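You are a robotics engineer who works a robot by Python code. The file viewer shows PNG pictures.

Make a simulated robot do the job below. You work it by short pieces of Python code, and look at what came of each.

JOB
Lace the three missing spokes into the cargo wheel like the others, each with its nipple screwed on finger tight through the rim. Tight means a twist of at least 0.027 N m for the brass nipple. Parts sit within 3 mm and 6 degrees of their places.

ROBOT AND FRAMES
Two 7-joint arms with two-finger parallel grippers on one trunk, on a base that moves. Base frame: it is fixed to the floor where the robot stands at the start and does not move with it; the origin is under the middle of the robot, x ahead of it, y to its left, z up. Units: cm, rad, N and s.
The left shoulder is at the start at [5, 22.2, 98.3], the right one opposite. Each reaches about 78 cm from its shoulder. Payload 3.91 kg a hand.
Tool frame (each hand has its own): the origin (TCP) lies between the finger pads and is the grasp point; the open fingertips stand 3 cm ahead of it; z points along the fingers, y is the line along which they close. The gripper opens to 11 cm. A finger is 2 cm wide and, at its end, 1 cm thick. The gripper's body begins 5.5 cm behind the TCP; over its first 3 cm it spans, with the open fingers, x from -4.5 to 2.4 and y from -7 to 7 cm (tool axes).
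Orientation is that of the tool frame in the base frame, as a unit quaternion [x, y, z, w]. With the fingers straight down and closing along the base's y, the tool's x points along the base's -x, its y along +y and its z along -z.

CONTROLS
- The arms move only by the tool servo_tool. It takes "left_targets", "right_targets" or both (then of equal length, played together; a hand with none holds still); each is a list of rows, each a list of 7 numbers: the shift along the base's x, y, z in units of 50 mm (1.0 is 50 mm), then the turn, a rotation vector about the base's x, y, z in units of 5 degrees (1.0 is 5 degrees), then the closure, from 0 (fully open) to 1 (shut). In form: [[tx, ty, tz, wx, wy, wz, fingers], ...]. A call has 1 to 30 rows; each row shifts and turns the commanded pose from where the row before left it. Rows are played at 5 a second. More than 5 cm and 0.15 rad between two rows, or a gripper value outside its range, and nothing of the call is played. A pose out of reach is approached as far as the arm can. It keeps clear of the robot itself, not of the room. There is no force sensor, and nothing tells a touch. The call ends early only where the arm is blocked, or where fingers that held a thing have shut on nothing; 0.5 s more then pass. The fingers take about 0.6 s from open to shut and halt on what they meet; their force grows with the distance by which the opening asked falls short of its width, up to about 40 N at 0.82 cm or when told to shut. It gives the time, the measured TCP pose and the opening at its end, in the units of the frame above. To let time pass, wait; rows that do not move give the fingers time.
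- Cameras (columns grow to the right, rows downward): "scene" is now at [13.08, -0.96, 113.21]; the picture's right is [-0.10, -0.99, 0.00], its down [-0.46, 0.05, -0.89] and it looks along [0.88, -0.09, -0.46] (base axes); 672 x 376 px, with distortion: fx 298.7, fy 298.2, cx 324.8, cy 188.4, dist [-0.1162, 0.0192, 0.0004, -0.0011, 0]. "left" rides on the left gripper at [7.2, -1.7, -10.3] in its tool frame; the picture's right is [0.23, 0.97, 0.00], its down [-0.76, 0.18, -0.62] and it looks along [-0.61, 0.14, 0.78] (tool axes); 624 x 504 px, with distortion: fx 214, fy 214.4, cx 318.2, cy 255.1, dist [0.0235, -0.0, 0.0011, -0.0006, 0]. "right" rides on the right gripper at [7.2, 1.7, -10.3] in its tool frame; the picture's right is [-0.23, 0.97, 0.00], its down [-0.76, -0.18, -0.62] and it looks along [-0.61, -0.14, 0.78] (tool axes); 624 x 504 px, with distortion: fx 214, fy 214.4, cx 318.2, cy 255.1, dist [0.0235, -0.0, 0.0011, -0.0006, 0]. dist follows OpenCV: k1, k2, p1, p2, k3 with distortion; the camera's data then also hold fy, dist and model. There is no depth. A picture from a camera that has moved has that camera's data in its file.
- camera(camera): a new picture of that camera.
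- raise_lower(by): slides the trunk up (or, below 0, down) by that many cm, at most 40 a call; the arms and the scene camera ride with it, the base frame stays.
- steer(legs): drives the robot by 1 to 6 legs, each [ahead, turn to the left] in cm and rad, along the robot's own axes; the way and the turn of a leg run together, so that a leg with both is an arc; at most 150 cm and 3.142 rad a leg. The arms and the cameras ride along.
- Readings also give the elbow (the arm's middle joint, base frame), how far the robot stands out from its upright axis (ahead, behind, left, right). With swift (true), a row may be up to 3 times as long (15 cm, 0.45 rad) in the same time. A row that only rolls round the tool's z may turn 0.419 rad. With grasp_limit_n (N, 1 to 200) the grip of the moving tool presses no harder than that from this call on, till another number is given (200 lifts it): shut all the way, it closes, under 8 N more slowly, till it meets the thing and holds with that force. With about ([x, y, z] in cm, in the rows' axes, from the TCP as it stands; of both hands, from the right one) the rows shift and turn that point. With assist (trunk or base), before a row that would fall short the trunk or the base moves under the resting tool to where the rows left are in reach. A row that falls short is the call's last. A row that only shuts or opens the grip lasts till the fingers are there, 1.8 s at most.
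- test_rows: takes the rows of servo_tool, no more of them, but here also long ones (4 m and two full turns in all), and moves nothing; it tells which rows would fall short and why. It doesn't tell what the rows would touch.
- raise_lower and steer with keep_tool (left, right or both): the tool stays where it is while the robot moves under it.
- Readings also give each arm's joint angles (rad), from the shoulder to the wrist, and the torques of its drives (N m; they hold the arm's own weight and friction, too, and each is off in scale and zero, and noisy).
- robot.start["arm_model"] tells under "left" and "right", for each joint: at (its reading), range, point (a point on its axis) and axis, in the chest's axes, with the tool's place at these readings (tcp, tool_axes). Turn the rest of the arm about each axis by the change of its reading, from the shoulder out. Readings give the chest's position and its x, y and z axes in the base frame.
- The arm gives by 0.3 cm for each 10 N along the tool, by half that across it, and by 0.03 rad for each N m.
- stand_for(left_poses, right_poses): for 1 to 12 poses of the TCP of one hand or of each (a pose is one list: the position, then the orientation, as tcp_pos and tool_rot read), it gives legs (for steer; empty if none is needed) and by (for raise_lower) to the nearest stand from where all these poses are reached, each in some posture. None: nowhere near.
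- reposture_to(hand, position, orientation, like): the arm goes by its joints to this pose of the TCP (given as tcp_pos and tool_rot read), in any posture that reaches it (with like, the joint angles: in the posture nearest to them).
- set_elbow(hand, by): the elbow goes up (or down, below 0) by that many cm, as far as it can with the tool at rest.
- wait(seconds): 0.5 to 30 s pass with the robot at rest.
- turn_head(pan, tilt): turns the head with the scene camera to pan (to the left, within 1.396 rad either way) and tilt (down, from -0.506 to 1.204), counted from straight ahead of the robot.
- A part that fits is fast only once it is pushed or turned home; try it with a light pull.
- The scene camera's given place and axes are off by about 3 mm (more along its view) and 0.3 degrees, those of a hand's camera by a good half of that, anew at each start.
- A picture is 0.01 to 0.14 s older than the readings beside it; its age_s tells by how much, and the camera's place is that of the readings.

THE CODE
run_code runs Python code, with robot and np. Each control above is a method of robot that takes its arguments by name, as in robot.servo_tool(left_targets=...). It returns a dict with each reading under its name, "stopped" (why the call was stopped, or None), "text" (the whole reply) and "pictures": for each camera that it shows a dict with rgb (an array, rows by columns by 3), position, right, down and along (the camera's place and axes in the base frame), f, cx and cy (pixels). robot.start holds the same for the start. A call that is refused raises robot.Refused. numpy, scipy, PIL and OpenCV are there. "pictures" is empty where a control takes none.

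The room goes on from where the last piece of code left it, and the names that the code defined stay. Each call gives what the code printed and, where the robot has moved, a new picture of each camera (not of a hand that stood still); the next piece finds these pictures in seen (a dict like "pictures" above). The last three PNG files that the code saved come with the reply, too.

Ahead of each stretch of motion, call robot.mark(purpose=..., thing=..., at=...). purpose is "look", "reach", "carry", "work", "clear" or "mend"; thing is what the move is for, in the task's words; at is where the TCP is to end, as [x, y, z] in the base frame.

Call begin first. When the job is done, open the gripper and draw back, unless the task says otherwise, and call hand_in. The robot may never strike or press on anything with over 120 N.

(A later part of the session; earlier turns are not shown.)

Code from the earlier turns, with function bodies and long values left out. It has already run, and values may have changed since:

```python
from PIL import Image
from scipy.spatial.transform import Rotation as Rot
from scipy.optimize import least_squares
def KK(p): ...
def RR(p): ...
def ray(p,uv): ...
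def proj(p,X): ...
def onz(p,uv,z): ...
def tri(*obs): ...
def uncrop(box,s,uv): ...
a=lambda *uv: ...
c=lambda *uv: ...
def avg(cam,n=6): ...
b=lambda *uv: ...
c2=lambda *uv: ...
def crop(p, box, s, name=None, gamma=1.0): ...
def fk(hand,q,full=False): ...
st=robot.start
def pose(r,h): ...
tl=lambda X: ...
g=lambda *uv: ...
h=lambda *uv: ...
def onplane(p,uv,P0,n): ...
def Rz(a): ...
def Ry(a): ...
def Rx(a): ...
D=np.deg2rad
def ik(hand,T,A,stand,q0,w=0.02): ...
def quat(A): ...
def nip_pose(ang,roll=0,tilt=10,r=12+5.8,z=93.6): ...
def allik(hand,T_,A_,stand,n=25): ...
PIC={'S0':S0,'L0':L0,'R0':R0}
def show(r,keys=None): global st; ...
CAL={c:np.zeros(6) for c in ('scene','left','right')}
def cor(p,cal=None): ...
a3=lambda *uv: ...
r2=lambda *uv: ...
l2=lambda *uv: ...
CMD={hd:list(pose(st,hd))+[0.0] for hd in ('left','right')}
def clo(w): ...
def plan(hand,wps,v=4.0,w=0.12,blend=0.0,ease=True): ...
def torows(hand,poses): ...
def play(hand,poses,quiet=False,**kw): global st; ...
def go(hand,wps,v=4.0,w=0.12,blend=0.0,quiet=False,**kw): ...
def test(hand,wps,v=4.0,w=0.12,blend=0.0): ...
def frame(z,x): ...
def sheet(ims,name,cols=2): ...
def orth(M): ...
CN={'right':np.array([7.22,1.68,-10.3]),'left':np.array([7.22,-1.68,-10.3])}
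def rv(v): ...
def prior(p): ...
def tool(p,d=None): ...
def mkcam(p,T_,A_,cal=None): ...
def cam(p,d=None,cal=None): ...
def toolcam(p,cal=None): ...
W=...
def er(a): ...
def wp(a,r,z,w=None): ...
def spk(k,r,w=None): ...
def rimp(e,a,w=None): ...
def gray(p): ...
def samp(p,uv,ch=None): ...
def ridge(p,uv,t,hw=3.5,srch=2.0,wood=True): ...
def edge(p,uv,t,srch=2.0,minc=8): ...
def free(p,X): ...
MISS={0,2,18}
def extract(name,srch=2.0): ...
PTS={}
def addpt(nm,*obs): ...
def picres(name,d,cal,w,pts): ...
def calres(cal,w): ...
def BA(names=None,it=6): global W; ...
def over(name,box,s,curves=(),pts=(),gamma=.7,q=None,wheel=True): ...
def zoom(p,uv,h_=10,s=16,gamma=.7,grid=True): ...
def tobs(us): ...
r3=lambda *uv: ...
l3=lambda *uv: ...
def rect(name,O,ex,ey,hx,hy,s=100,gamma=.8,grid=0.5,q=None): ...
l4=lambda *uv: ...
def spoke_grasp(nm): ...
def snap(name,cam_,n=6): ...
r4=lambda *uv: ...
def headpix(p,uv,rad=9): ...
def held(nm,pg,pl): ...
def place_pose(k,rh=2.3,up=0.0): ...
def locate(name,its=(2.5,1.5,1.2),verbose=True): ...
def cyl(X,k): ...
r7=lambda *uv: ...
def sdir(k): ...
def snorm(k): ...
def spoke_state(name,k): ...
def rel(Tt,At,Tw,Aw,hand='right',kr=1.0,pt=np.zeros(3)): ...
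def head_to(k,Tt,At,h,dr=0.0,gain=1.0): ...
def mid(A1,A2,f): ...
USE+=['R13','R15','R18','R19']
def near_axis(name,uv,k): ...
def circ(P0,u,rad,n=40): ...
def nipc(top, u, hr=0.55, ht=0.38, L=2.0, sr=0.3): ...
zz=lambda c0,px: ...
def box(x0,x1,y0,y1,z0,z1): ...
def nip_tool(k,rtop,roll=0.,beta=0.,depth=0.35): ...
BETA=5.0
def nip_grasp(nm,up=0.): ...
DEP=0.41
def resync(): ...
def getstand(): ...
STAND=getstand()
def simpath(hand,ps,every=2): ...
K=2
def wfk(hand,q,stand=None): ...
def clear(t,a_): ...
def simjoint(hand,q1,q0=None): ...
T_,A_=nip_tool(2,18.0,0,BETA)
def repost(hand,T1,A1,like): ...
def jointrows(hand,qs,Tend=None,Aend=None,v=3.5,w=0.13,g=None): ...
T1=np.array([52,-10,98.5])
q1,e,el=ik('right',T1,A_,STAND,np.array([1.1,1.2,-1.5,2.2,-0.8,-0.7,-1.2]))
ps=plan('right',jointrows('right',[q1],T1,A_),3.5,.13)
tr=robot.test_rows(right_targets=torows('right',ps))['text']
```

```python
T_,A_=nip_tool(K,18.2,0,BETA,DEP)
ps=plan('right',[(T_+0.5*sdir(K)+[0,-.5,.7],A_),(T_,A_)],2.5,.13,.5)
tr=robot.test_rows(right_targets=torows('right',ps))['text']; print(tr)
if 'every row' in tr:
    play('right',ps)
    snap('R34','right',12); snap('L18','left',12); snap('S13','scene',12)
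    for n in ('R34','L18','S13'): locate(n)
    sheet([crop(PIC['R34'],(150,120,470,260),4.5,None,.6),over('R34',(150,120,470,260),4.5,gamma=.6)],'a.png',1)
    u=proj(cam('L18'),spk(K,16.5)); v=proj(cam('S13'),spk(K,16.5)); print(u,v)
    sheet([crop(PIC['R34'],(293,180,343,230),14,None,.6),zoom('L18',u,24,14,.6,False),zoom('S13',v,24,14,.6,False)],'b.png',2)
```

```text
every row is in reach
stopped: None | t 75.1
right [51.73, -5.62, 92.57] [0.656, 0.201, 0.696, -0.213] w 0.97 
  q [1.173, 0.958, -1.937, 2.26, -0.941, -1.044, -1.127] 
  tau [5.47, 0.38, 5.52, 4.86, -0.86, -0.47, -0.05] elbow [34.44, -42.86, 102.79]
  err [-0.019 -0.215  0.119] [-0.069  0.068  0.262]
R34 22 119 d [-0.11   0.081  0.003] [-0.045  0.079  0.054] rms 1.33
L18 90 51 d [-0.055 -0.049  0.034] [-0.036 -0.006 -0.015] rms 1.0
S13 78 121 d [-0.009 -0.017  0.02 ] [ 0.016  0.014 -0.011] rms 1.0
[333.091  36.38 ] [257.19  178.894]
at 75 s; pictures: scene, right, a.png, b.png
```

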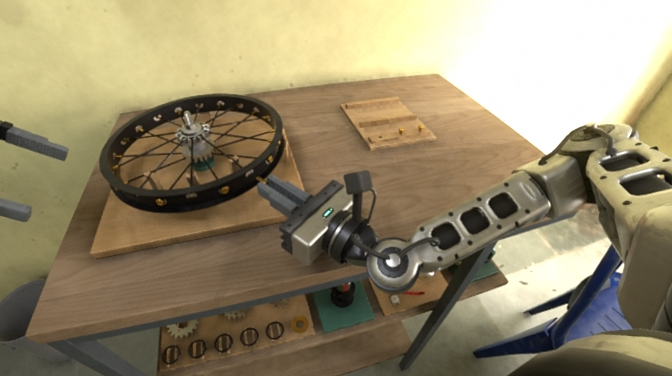

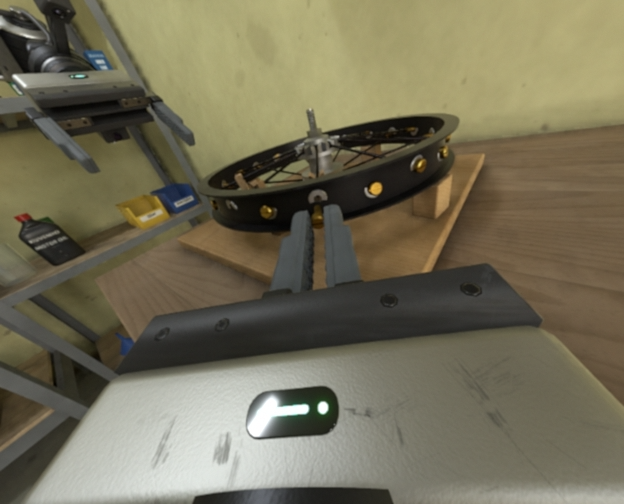

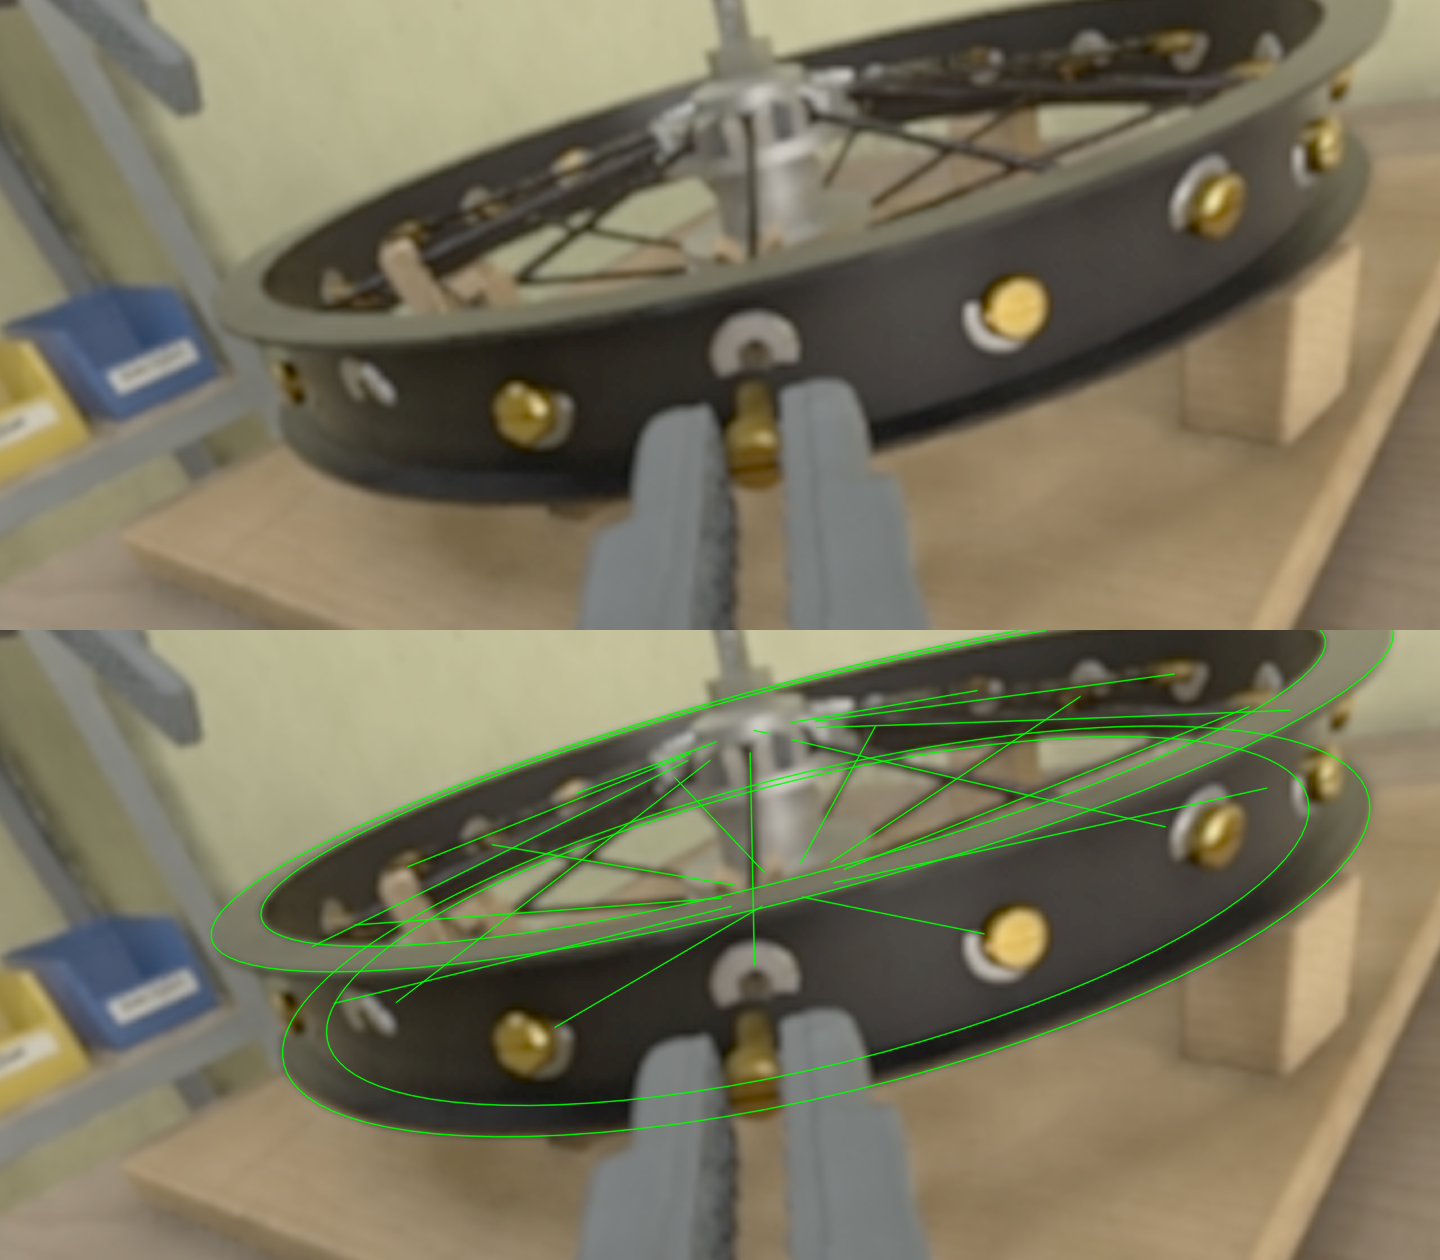

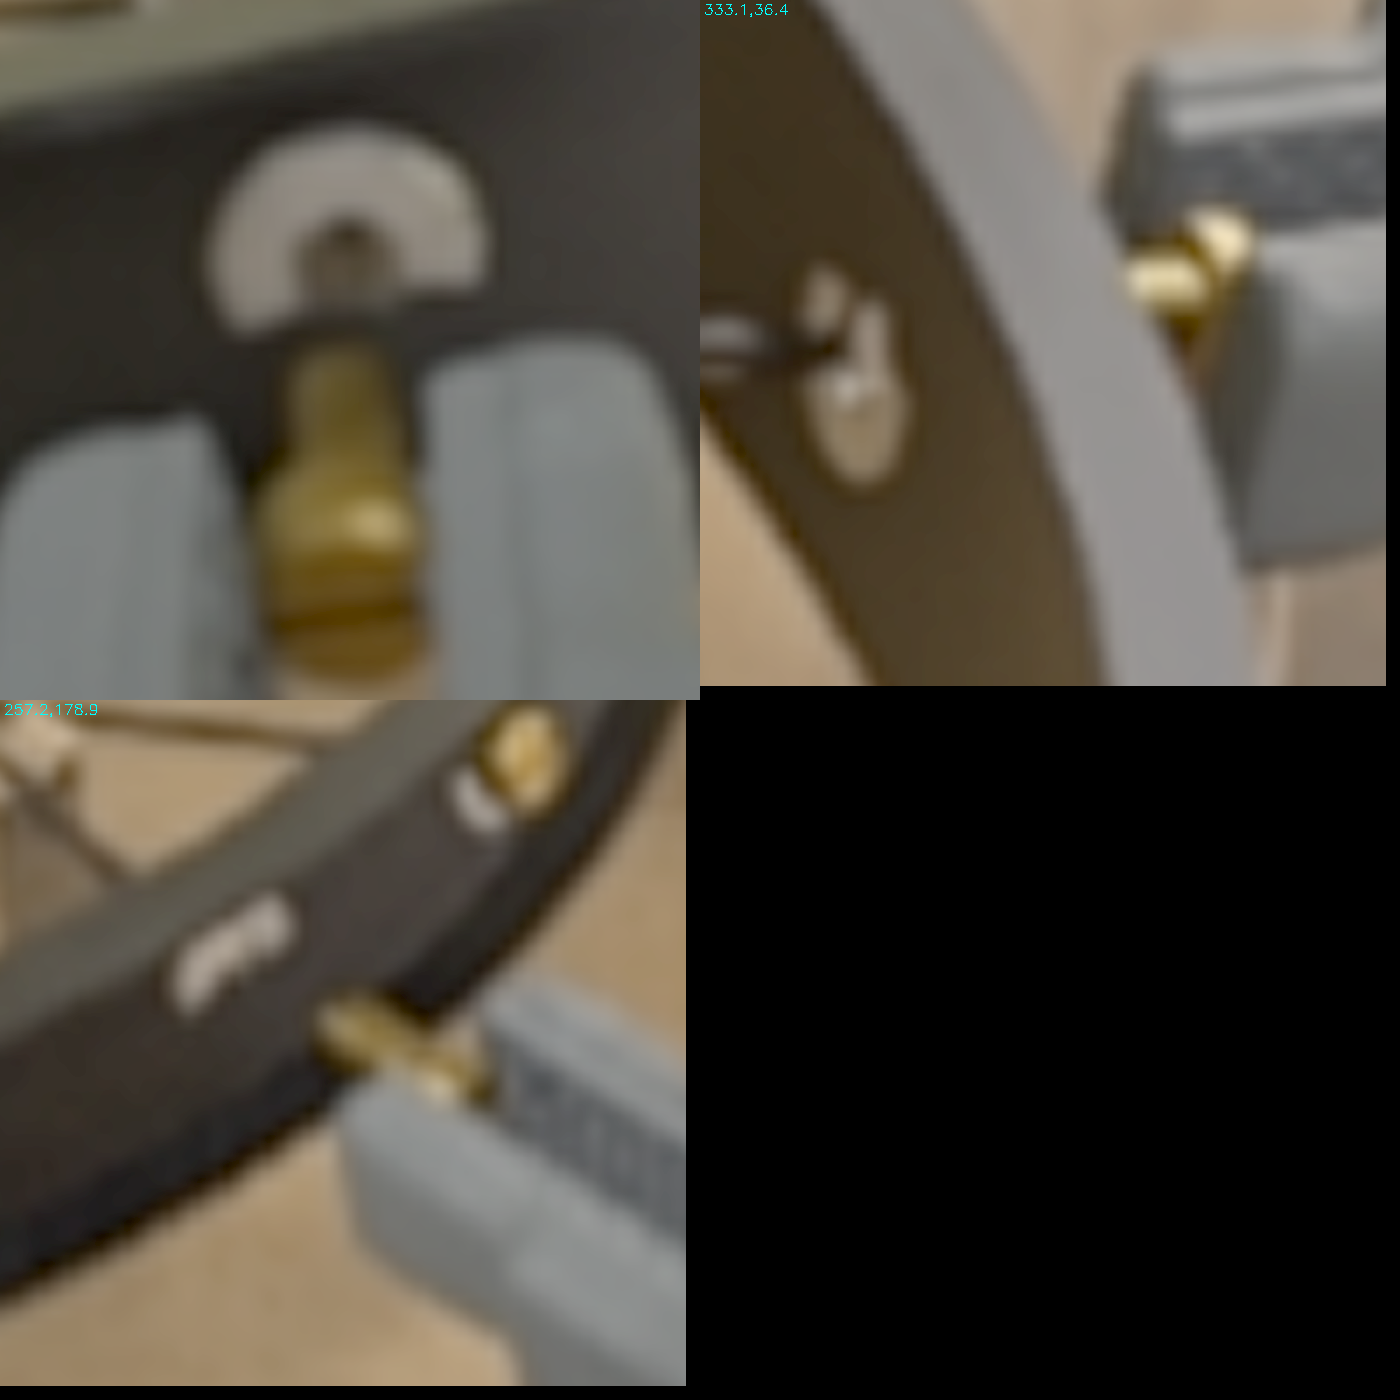

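```python
sheet([rect(n,spk(k,14.0),sdir(k),np.cross(sdir(k),(spk(k,14.0)-cam(n)['position'])/np.linalg.norm(spk(k,14.0)-cam(n)['position']))/np.linalg.norm(np.cross(sdir(k),(spk(k,14.0)-cam(n)['position'])/np.linalg.norm(spk(k,14.0)-cam(n)['position']))),1.4,.8,160,grid=.25,gamma=.6) for n,k in [('L15',1),('L15',19),('L18',1),('L18',19),('L15',12),('L15',11),('R11',7),('R11',5),('R11',15)]],'a.png',3)
_picres0=picres
def picres(name,d,cal,w,pts):
    o=_picres0(name,d,cal,w,pts); p=PIC[name]; xo=p.get('xo')
    if xo is not None and len(xo)>1:
        e=((proj(cam(p,d,cal),xo[:,:3])-xo[:,3:5])*xo[:,5:7]).sum(1)/0.3
        o=np.r_[np.sign(e)*np.sqrt(4*np.log1p(e*e/4)),o]
    return o
RTOP=15.25; REYE=0.78
def extract_out(name,k0,srch=2.0):
    p=PIC[name]; q=cam(p); extract(name,srch); o=[]
    eo=p['eo']; keep=[]
    for e,an in eo[:,:2]:
        X=rimp(e,an); v_=q['position']-X; fc=v_@er(an)/np.linalg.norm(v_)
        keep.append((e==0 and fc>0.0) or (e==1 and fc<0.0) or (e==3))
    p['eo']=eo[np.array(keep,bool)]; so=p['so']
    vis=[]
    for k,r_ in so[:,:2]:
        X=spk(k,r_); Y=X+(q['position']-X)*(W['z1']-X[2])/(q['position'][2]-X[2]); vis.append(np.hypot(Y[0]-W['cx'],Y[1]-W['cy'])<13.3)
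    p['so']=so[np.array(vis,bool)] if len(so) else so
    def addcurve(Xs,Cn,minc=10):
        for i in range(len(Xs)-1):
            X=Xs[i]
            if not free2(p,X): continue
            u=proj(q,X); t=proj(q,Xs[i+1])-proj(q,Xs[i-1 if i else 0]); z=edge(p,u,t,srch,minc)
            if z and z[1]@(proj(q,Cn)-u)>0: o.append([*X,*z[0],*z[1]])
    for k in [(k0+j)%20 for j in range(-3,4)]:
        u=sdir(k); v_=q['position']-spk(k,15.); v_/=np.linalg.norm(v_)
        if v_@u<0.25: continue
        lat=v_-u*(v_@u); lat/=np.linalg.norm(lat); l2_=np.cross(u,lat)
        arc=lambda P0,rad,a0,a1,n,e1=lat,e2=l2_: P0+rad*(np.outer(np.cos(D(np.linspace(a0,a1,n))),e1)+np.outer(np.sin(D(np.linspace(a0,a1,n))),e2))
        if k not in MISS:
            addcurve(arc(spk(k,RTOP-.04),.55,90,285,14),spk(k,RTOP-.2))
        else:
            addcurve(arc(spk(k,14.86),REYE,-90,100,20,snorm(k),np.cross(u,snorm(k))),spk(k,14.86))
    for r_ in np.arange(4,10.1,1.):
        X=spk(k0,r_)+[0,0,0.03]; u=proj(q,X); z=ridge(p,u,proj(q,spk(k0,r_+.2))-u,hw=3,srch=srch,wood=False)
        if z and free2(p,X): o.append([*X,*z[0],*z[1]])
    p['xo']=np.array(o).reshape(-1,7)
def free2(p,X,m=0.2):
    if p['cam']=='scene': return True
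    T_,A_=tool(p); x=A_.T@(X-T_); c_=CN[p['cam']]; d=x-c_
    if d[2]<1 or d[0]/d[2]<-0.95: return False
    wd=p.get('w',11)/2
    for z in np.linspace(-5.5,3.0,30):
        y=c_+d*(z-c_[2])/d[2]
        if abs(y[0])<1+m and wd-m<abs(y[1])<wd+1.1+m+(.4 if z<.5 else 0): return False
    return True
def locate_out(name,k0,verbose=True):
    p=PIC[name]
    for sr in (2.8,1.8,1.3):
        extract_out(name,k0,sr)
        s=least_squares(lambda d:picres(name,d,CAL,W,PTS),p.get('d',np.zeros(6)),x_scale=[.05]*3+[.001]*3); p['d']=s.x
    if verbose: print(name,len(p['so']),len(p['eo']),len(p['xo']),'d',p['d'][:3],np.rad2deg(p['d'][3:]),'rms',np.std(s.fun).round(2),'sd',np.sqrt(np.diag(np.linalg.inv(s.jac.T@s.jac)))[:3])
    return tool(p)
Tt,At=locate_out('R34',K)
q=toolcam('R34')
NH=onplane(q,(318.1,223.7),np.array([0,0,2.55]),np.array([0,0,1.])); print('head top',NH)
def fitpitch(q,NH,vtip,L=2.02,hw=.25):
    f=lambda a_: proj(q,NH+L*np.array([np.sin(a_),0,np.cos(a_)])+hw*np.array([np.cos(a_),0,-np.sin(a_)]))
    a_=least_squares(lambda a_:f(a_[0])[1]-vtip,[.08]).x[0]; print('pitch',np.rad2deg(a_),f(a_)); return np.array([np.sin(a_),0,np.cos(a_)])
NU=fitpitch(q,NH,203.8)
def nipview(rn,ln,sn,k,name='b.png',extra=()):
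    Tt,At=tool(PIC[rn]); wd=PIC[rn]['w']/2
    cv=nipc(Tt+At@NH,At@NU,ht=.4,L=2.02,sr=.27)+[circ(spk(k,14.86),sdir(k),r_) for r_ in (.33,REYE)]+list(extra)
    fb=[Tt+b_@At.T for b_ in box(-1,1,wd,wd+1,0,3)+box(-1,1,-wd-1,-wd,0,3)]
    bx=lambda n,X,h_=24:(lambda u:(int(u[0])-h_,int(u[1])-h_,int(u[0])+h_,int(u[1])+h_))(proj(cam(n),X))
    X=(Tt+At@NH+spk(k,14.))/2
    sheet([over(rn,bx(rn,X),10,curves=cv,wheel=False,gamma=.6)]+[over(n,bx(n,X),10,curves=cv+fb,wheel=False,gamma=.6) for n in (ln,sn)]+[crop(PIC[n],bx(n,X),10,None,.6) for n in (rn,ln,sn)],name,3)
    print('top',cyl(Tt+At@NH,k),'tip',cyl(Tt+At@(NH+2.02*NU),k),'tool-cmd',Tt-CMD['right'][0],np.rad2deg(Rot.from_matrix(At@CMD['right'][1].T).as_rotvec()))
nipview('R34','L18','S13',K)
Image.fromarray(over('R34',(200,140,450,240),6,curves=sum([nipc(spk(k,RTOP),-sdir(k),ht=.4)[:2] for k in (1,3,4,5)],[])+[circ(spk(k,14.86),sdir(k),REYE) for k in (0,2)],wheel=False,gamma=.6)).save('c.png')
```

```text
R34 15 44 68 d [-0.155  0.088 -0.051] [ 0.124 -0.082  0.03 ] rms 1.29 sd [0.011 0.011 0.009]
head top [ 0.003 -0.002  2.55 ]
pitch 8.866704697358367 [316.421 203.8  ]
top [18.512  0.031  0.127] tip [16.539  0.02   0.268] tool-cmd [-0.212 -0.198  0.076] [-0.021 -0.121  0.305]
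at 75 s; pictures: a.png, b.png, c.png
```

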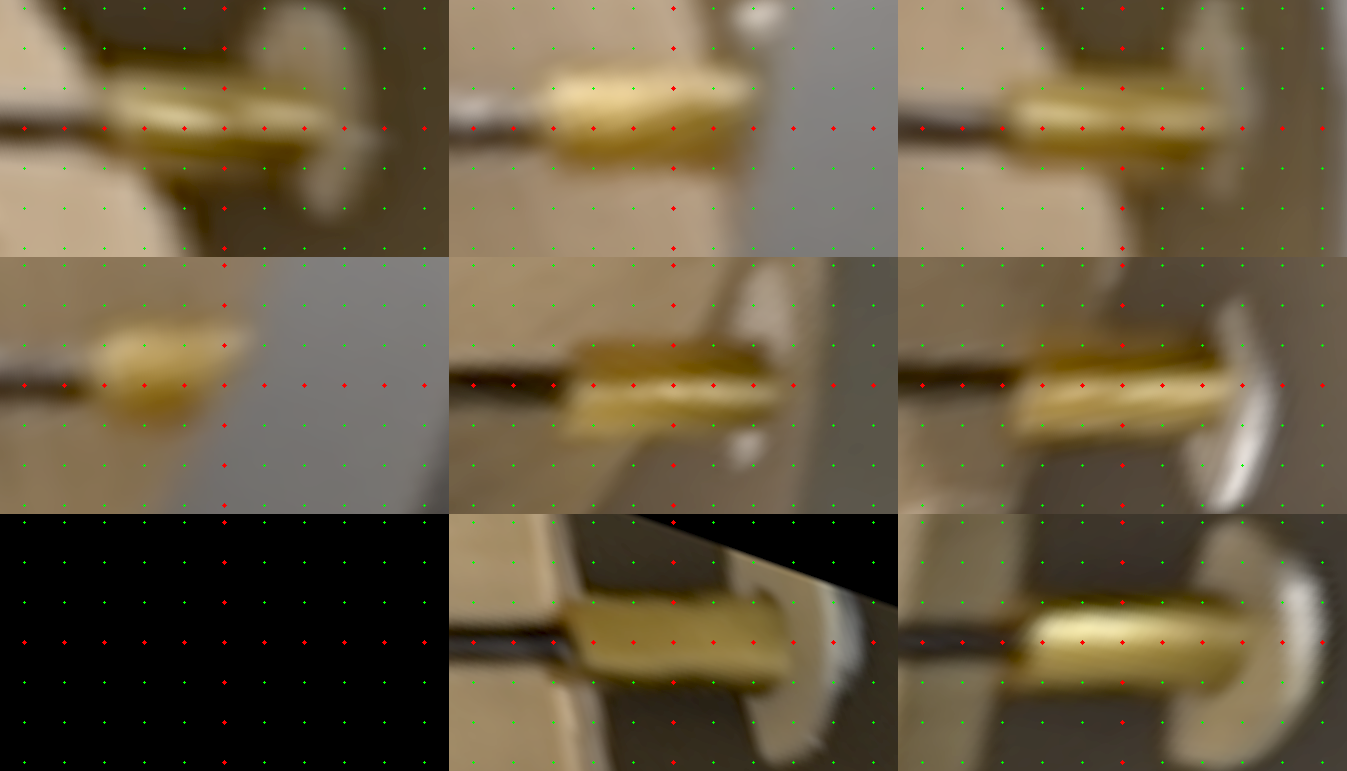

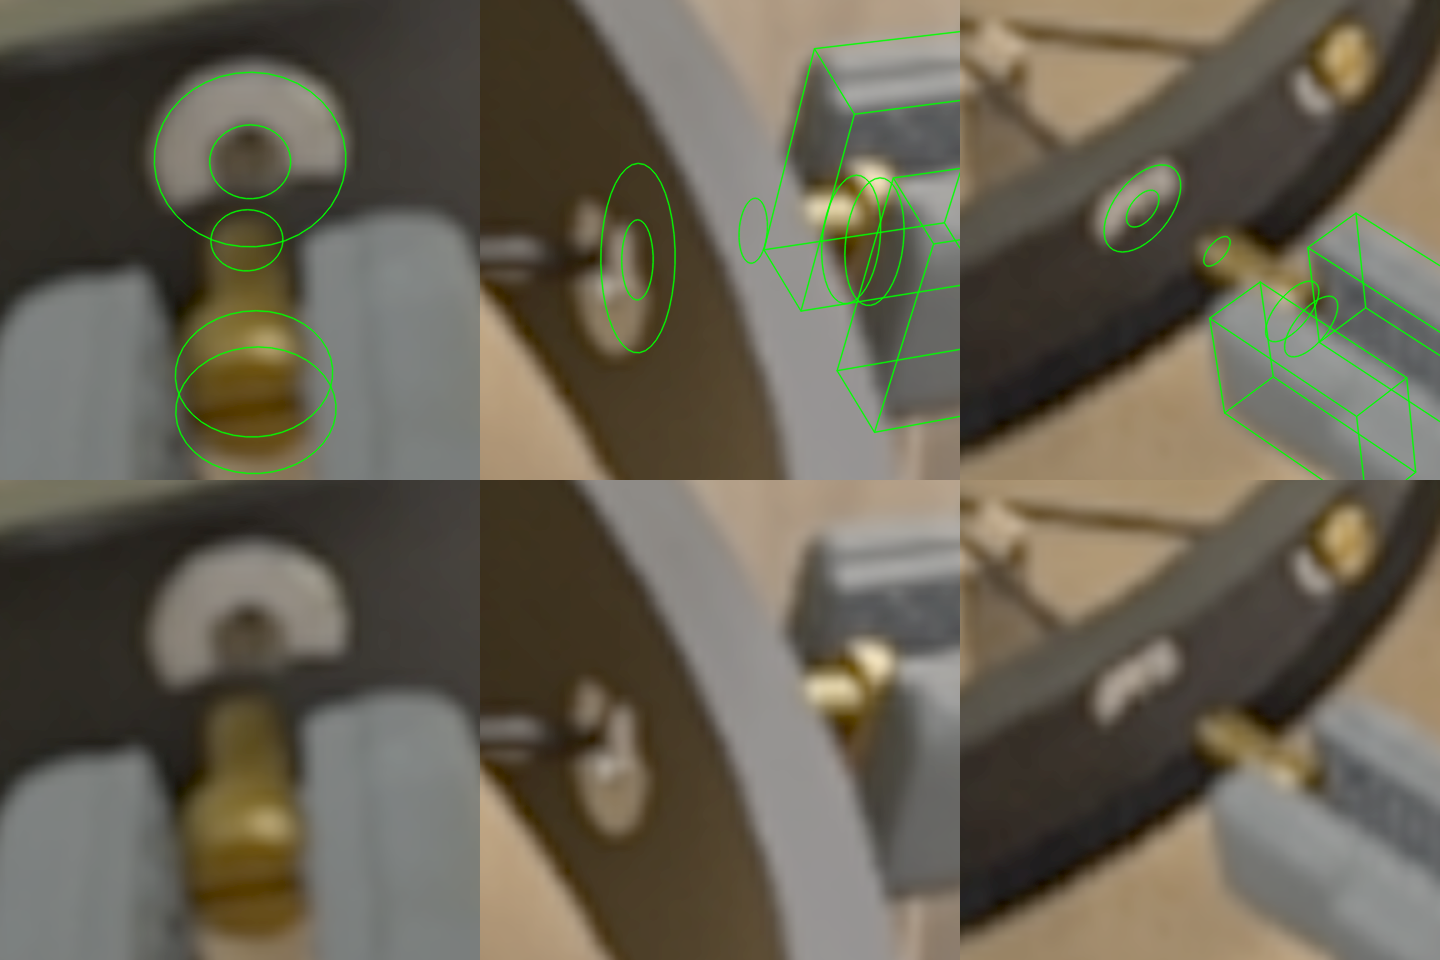

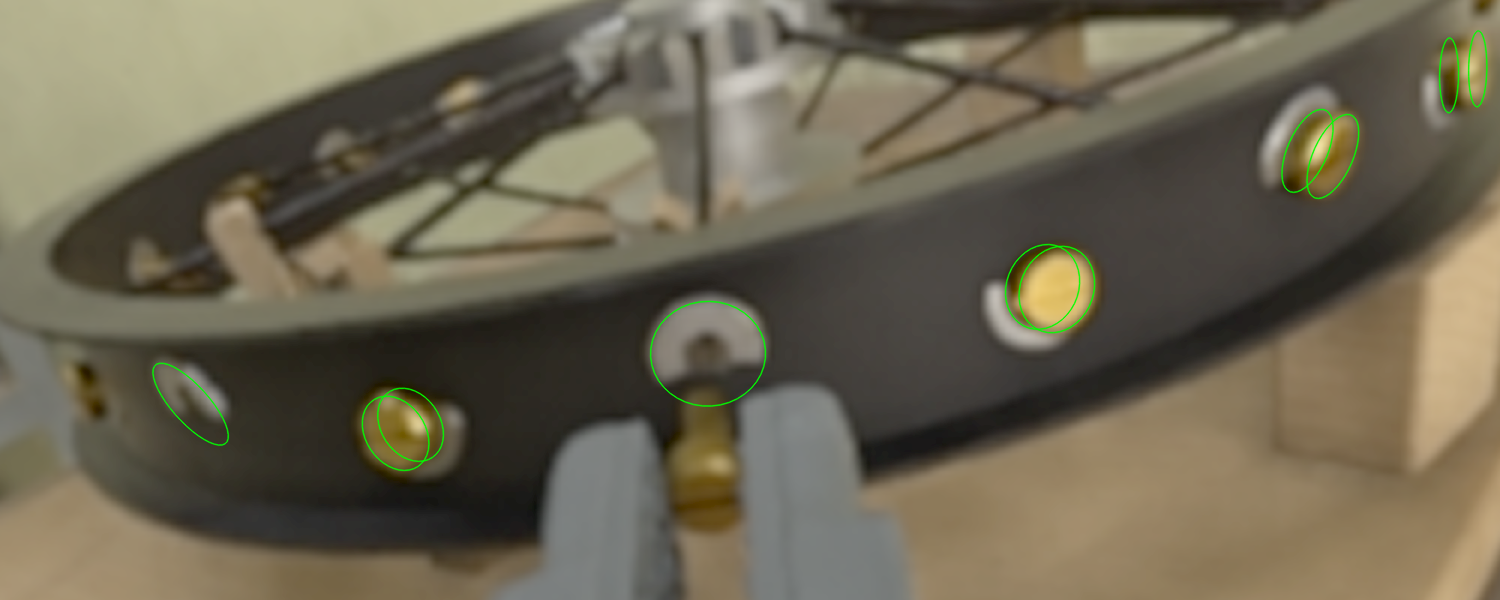

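```python
W.update(rhead=0.52,otop=0.0,reye=0.83,oeye=0.0)
def xpts(xo,w):
    ty=xo[:,13]; rad=np.where(ty==0,w['rhead'],np.where(ty==1,w['reye'],0)); off=np.where(ty==0,w['otop'],np.where(ty==1,w['oeye'],0))
    return spk(xo[:,0],xo[:,1],w)+xo[:,2:3]*[0,0,1.]+xo[:,7:10]*rad[:,None]+xo[:,10:13]*off[:,None]
def picres(name,d,cal,w,pts):
    o=_picres0(name,d,cal,w,pts); p=PIC[name]; xo=p.get('xo')
    if xo is not None and len(xo)>1:
        e=((proj(cam(p,d,cal),xpts(xo,w))-xo[:,3:5])*xo[:,5:7]).sum(1)/0.3
        o=np.r_[np.sign(e)*np.sqrt(4*np.log1p(e*e/4)),o,w['otop']/.06,w['oeye']/.06]
    return o
def extract_out(name,k0,srch=2.0):
    p=PIC[name]; q=cam(p); extract(name,srch); o=[]
    eo=p['eo']; keep=[]
    for e,an in eo[:,:2]:
        X=rimp(e,an); v_=q['position']-X; fc=v_@er(an)/np.linalg.norm(v_)
        keep.append((e==0 and fc>0.0) or (e==3))
    p['eo']=eo[np.array(keep,bool)]; so=p['so']; vis=[]
    for k,r_ in so[:,:2]:
        X=spk(k,r_); Y=X+(q['position']-X)*(W['z1']-X[2])/(q['position'][2]-X[2]); vis.append(np.hypot(Y[0]-W['cx'],Y[1]-W['cy'])<13.3)
    p['so']=so[np.array(vis,bool)] if len(so) else so
    def addarc(k,r_,ty,a0,a1,n,e1):
        u=sdir(k); e2=np.cross(u,e1)
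        for a_ in D(np.linspace(a0,a1,n)):
            e=np.cos(a_)*e1+np.sin(a_)*e2; row=np.r_[k,r_,0,0,0,0,0,e,u,ty]; X=xpts(row[None],W)[0]
            if not free2(p,X): continue
            uv=proj(q,X); z=edge(p,uv,proj(q,X+.05*np.cross(u,e))-uv,srch,6)
            if z and z[1]@(proj(q,X-.3*e)-uv)>0: row[3:5]=z[0]; row[5:7]=z[1]; o.append(row)
    for k in [(k0+j)%20 for j in range(-3,4)]:
        u=sdir(k); v_=q['position']-spk(k,15.); v_/=np.linalg.norm(v_)
        if v_@u<0.25: continue
        lat=v_-u*(v_@u); lat/=np.linalg.norm(lat)
        if k not in MISS: addarc(k,15.2,0,90,270,13,lat)
        else: addarc(k,14.86,1,-90,90,19,snorm(k))
    for r_ in np.arange(4,10.1,1.):
        X=spk(k0,r_)+[0,0,0.03]; uv=proj(q,X); z=ridge(p,uv,proj(q,spk(k0,r_+.2)+[0,0,.03])-uv,hw=3,srch=srch,wood=False)
        if z and free2(p,X): o.append(np.r_[k0,r_,.03,z[0],z[1],np.zeros(6),2])
    p['xo']=np.array(o).reshape(-1,14)
PIC['R34'].pop('xo')
for n in ('R33','R34'): locate_out(n,K)
for n in ('R27','R28','R31'): locate_out(n,4)
USE+=['R22','R25','R26','R27','R28','R31','R33','R34','L18','S13']
BA(USE,it=5)
Tt,At=locate_out('R34',K); REYE=W['reye']
q=toolcam('R34'); NH=onplane(q,(318.1,223.7),np.array([0,0,2.55]),np.array([0,0,1.])); NL=1.97
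NU=fitpitch(q,NH,203.8,NL,.26)
def nipview(rn,ln,sn,k,name='b.png',extra=(),at=None):
    Tt,At=tool(PIC[rn]); wd=PIC[rn]['w']/2
    cv=nipc(Tt+At@NH,At@NU,hr=.52,ht=.4,L=NL,sr=.26)+[circ(spk(k,14.86+W['oeye']),sdir(k),r_) for r_ in (.3,REYE)]+list(extra)
    fb=[Tt+b_@At.T for b_ in box(-1,1,wd,wd+1,0,3)+box(-1,1,-wd-1,-wd,0,3)]
    bx=lambda n,X,h_=24:(lambda u:(int(u[0])-h_,int(u[1])-h_,int(u[0])+h_,int(u[1])+h_))(proj(cam(n),X))
    X=(Tt+At@NH+spk(k,14.))/2 if at is None else Tt+At@(NH+NU)
    sheet([over(rn,bx(rn,X),10,curves=cv,wheel=False,gamma=.6)]+[over(n,bx(n,X),10,curves=cv+fb,wheel=False,gamma=.6) for n in (ln,sn)]+[crop(PIC[n],bx(n,X),10,None,.6) for n in (rn,ln,sn)],name,3)
    print('top',cyl(Tt+At@NH,k),'tip',cyl(Tt+At@(NH+NL*NU),k),'tool-cmd',Tt-CMD['right'][0],np.rad2deg(Rot.from_matrix(At@CMD['right'][1].T).as_rotvec()))
nipview('R34','L18','S13',K); nipview('R33','L17','S12',K,'a.png',at=1)
```

```text
R33 19 11 28 d [ 0.019 -0.01  -0.124] [-0.051  0.054 -0.021] rms 0.94 sd [0.019 0.019 0.019]
R34 15 20 70 d [-0.13   0.114 -0.032] [0.091 0.016 0.064] rms 1.4 sd [0.014 0.011 0.01 ]
R27 1 7 18 d [ 0.004  0.001 -0.06 ] [-0.04   0.032 -0.033] rms 1.02 sd [0.026 0.036 0.027]
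R28 0 2 4 d [0.007 0.029 0.032] [ 0.027  0.003 -0.007] rms 0.89 sd [0.026 0.041 0.028]
R31 0 5 16 d [-0.041  0.007 -0.069] [-0.053  0.013  0.001] rms 1.05 sd [0.025 0.038 0.028]
cost 2739 {'cx': (69.024, 0.014), 'cy': (6.14, 0.013), 'ph': (177.795, 0.027), 'zt': (94.16, 0.024), 'st': (0.148, 0.001), 'zb': (91.783, 0.024), 'sb': (0.149, 0.001), 'ri': (14.543, 0.008), 'ro': (15.8, 0.009), 'z1': (94.773, 0.024), 'z0': (91.195, 0.024), 'xs': (2.266, 0.028), 'zs': (-6.401, 0.03), 'y1': (2.548, 0.016), 'y2': (4.643, 0.027), 'fx': (0.927, 0.008), 'fz': (2.987, 0.022), 'eb': (-0.148, 0.015), 'fw': (5.583, 0.014), 'rhead': (0.475, 0.006), 'otop': (0.077, 0.012), 'reye': (0.78, 0.008), 'oeye': (-0.091, 0.014)}
scene [ 0.058 -0.174  0.312] [ 0.231 -0.095  0.127] sd [0.047 0.043 0.048]
left [-0.035 -0.032  0.012] [ 0.073 -0.135  0.02 ] sd [0.02  0.012 0.027]
right [0.067 0.047 0.007] [0.014 0.085 0.004] sd [0.017 0.01  0.025]
R34 18 21 78 d [-0.077  0.125 -0.026] [ 0.047 -0.02   0.023] rms 1.14 sd [0.011 0.01  0.008]
pitch 9.764635568684552 [316.308 203.8  ]
top [18.434  0.025  0.094] tip [16.516  0.014  0.261] tool-cmd [-0.135 -0.161  0.101] [-0.099 -0.06   0.298]
top [20.629  3.978  6.366] tip [18.709  3.969  6.524] tool-cmd [ 0.238 -4.665  6.059] [-0.285  0.126  0.223]
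at 75 s; pictures: b.png, a.png
```

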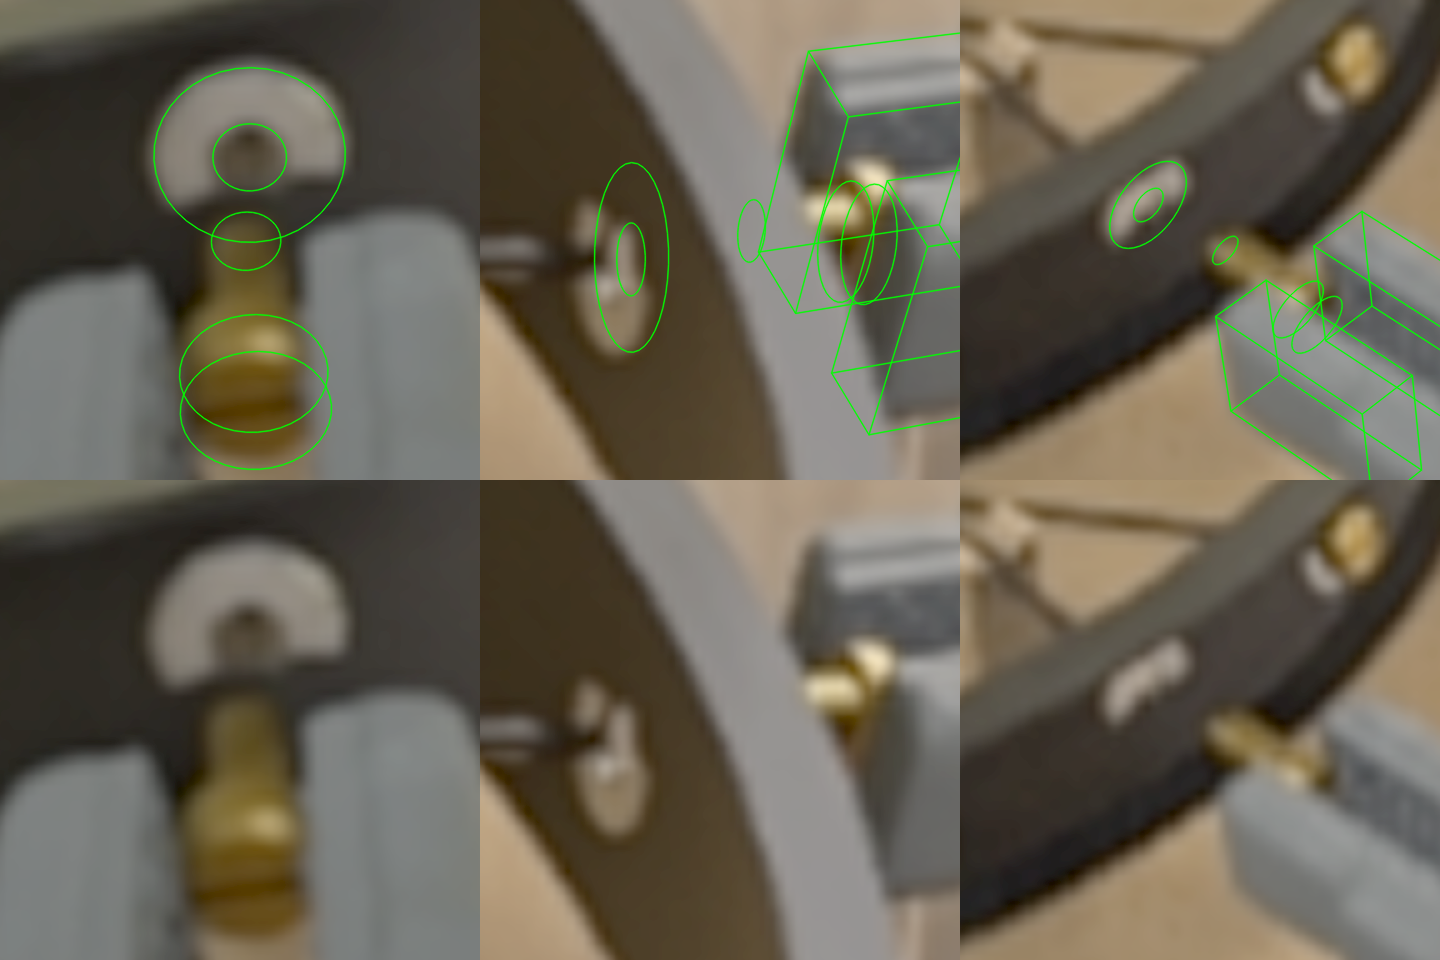

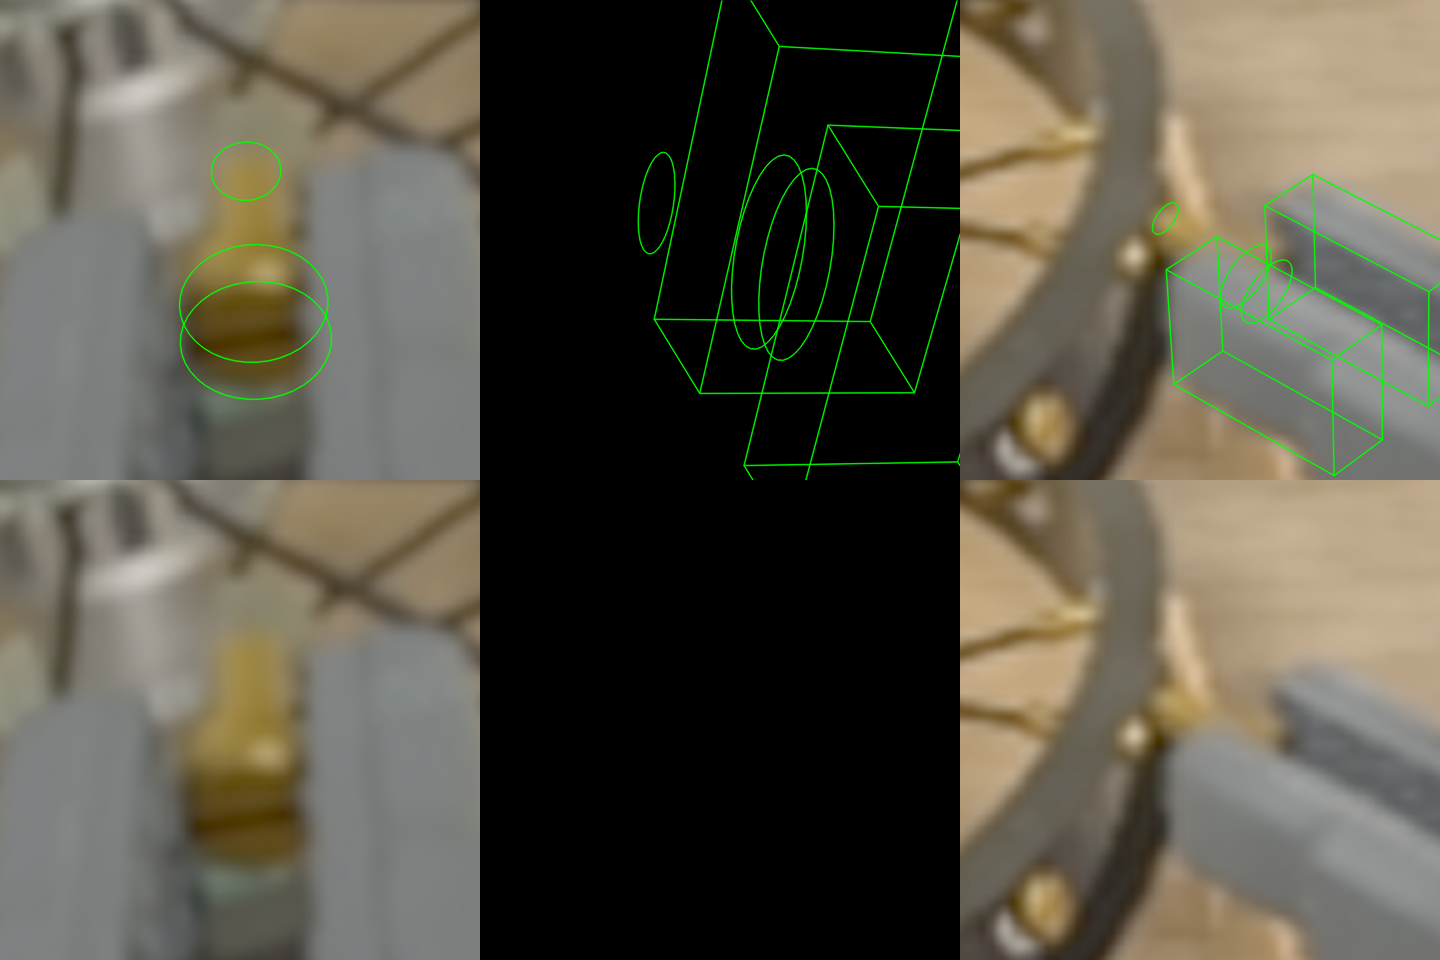

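```python
NH=onplane(q,(318.0,222.8),np.array([0,0,2.55]),np.array([0,0,1.])); NU=fitpitch(q,NH,204.5,NL,.26); print(NH)
def tip_to(k,Tt,At,r_,dl=0.,dz=0.,gain=1.):
    want=spk(k,r_)+dl*er(W['ph']+18*k+90)+[0,0,dz]; return CMD['right'][0]+gain*(want-(Tt+At@(NH+NL*NU))),CMD['right'][1]
CNT=[100]
def look(k,n=8,name='b.png',view=True):
    CNT[0]+=1; i=CNT[0]
    snap('R%d'%i,'right',n); snap('L%d'%i,'left',n); snap('S%d'%i,'scene',n)
    for c_ in 'LS':
        PIC[c_+str(i)]['prior']=tool(PIC[REF[c_]]); PIC[c_+str(i)]['d']=np.zeros(6)
    out=locate_out('R%d'%i,k)
    if view: nipview('R%d'%i,'L%d'%i,'S%d'%i,k,name)
    return out
REF={'L':'L18','S':'S13'}
play('right',[(*tip_to(K,Tt,At,r_),1.0) for r_ in (16.2,15.7,15.3,15.15)])
Tt,At=look(K)
```

```text
pitch 5.319635117310185 [316.684 204.5  ]
[0.074 0.003 2.55 ]
stopped: None | t 76.2
right [52.77, -4.68, 92.53] [0.656, 0.201, 0.696, -0.213] w 0.97 
  q [1.182, 0.922, -1.92, 2.222, -0.913, -1.03, -1.127] 
  tau [5.82, 0.23, 6.16, 4.07, -0.85, -0.51, -0.07] elbow [35.27, -41.8, 102.25]
  err [-0.08  -0.04   0.059] [-0.069  0.068  0.262]
R101 15 20 76 d [-0.018 -0.027 -0.047] [-0.02   0.01  -0.059] rms 0.92 sd [0.01  0.009 0.007]
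top [17.08  -0.03  -0.062] tip [15.133 -0.041 -0.053] tool-cmd [-0.143 -0.119  0.06 ] [-0.147  0.054  0.325]
at 76 s; pictures: scene, right, b.png
```

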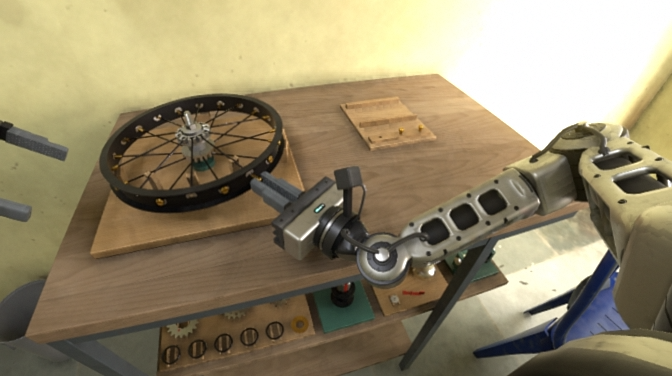

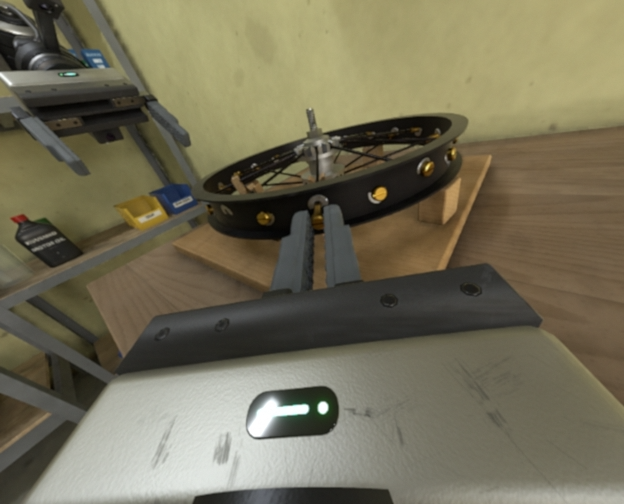

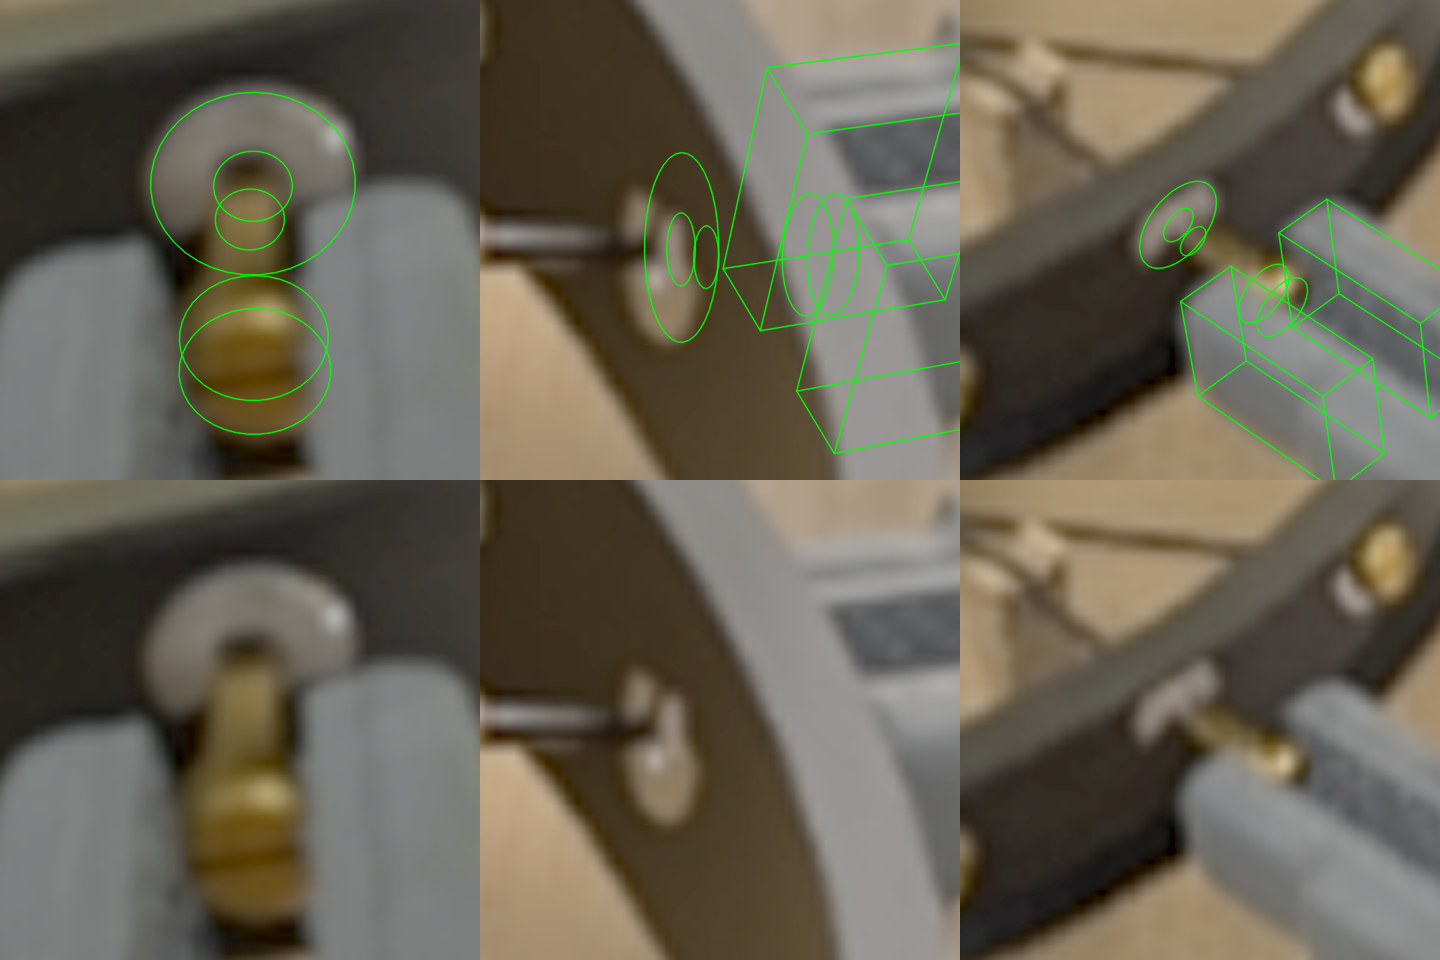

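```python
NU=fitpitch(q,NH,204.15,NL,.26)
play('right',[(*tip_to(K,Tt,At,r_),1.0) for r_ in (15.0,14.85,14.7,14.55)])
Tt,At=look(K)
```

```text
pitch 6.277236567137825 [316.582 204.15 ]
stopped: None | t 77.2
right [53.37, -4.38, 92.81] [0.656, 0.201, 0.695, -0.212] w 0.97 
  q [1.189, 0.911, -1.909, 2.206, -0.895, -1.021, -1.127] 
  tau [5.83, 0.2, 6.17, 4.07, -0.88, -0.62, -0.05] elbow [35.32, -41.93, 102.35]
  err [ 0.008 -0.033  0.232] [-0.167  0.12   0.207]
R102 21 23 70 d [-0.074 -0.032 -0.102] [-0.039 -0.009 -0.026] rms 1.0 sd [0.01  0.009 0.007]
top [16.434  0.076 -0.018] tip [14.491  0.067  0.024] tool-cmd [-0.06  -0.138  0.092] [-0.149  0.05   0.255]
at 77 s; pictures: scene, right, b.png
```

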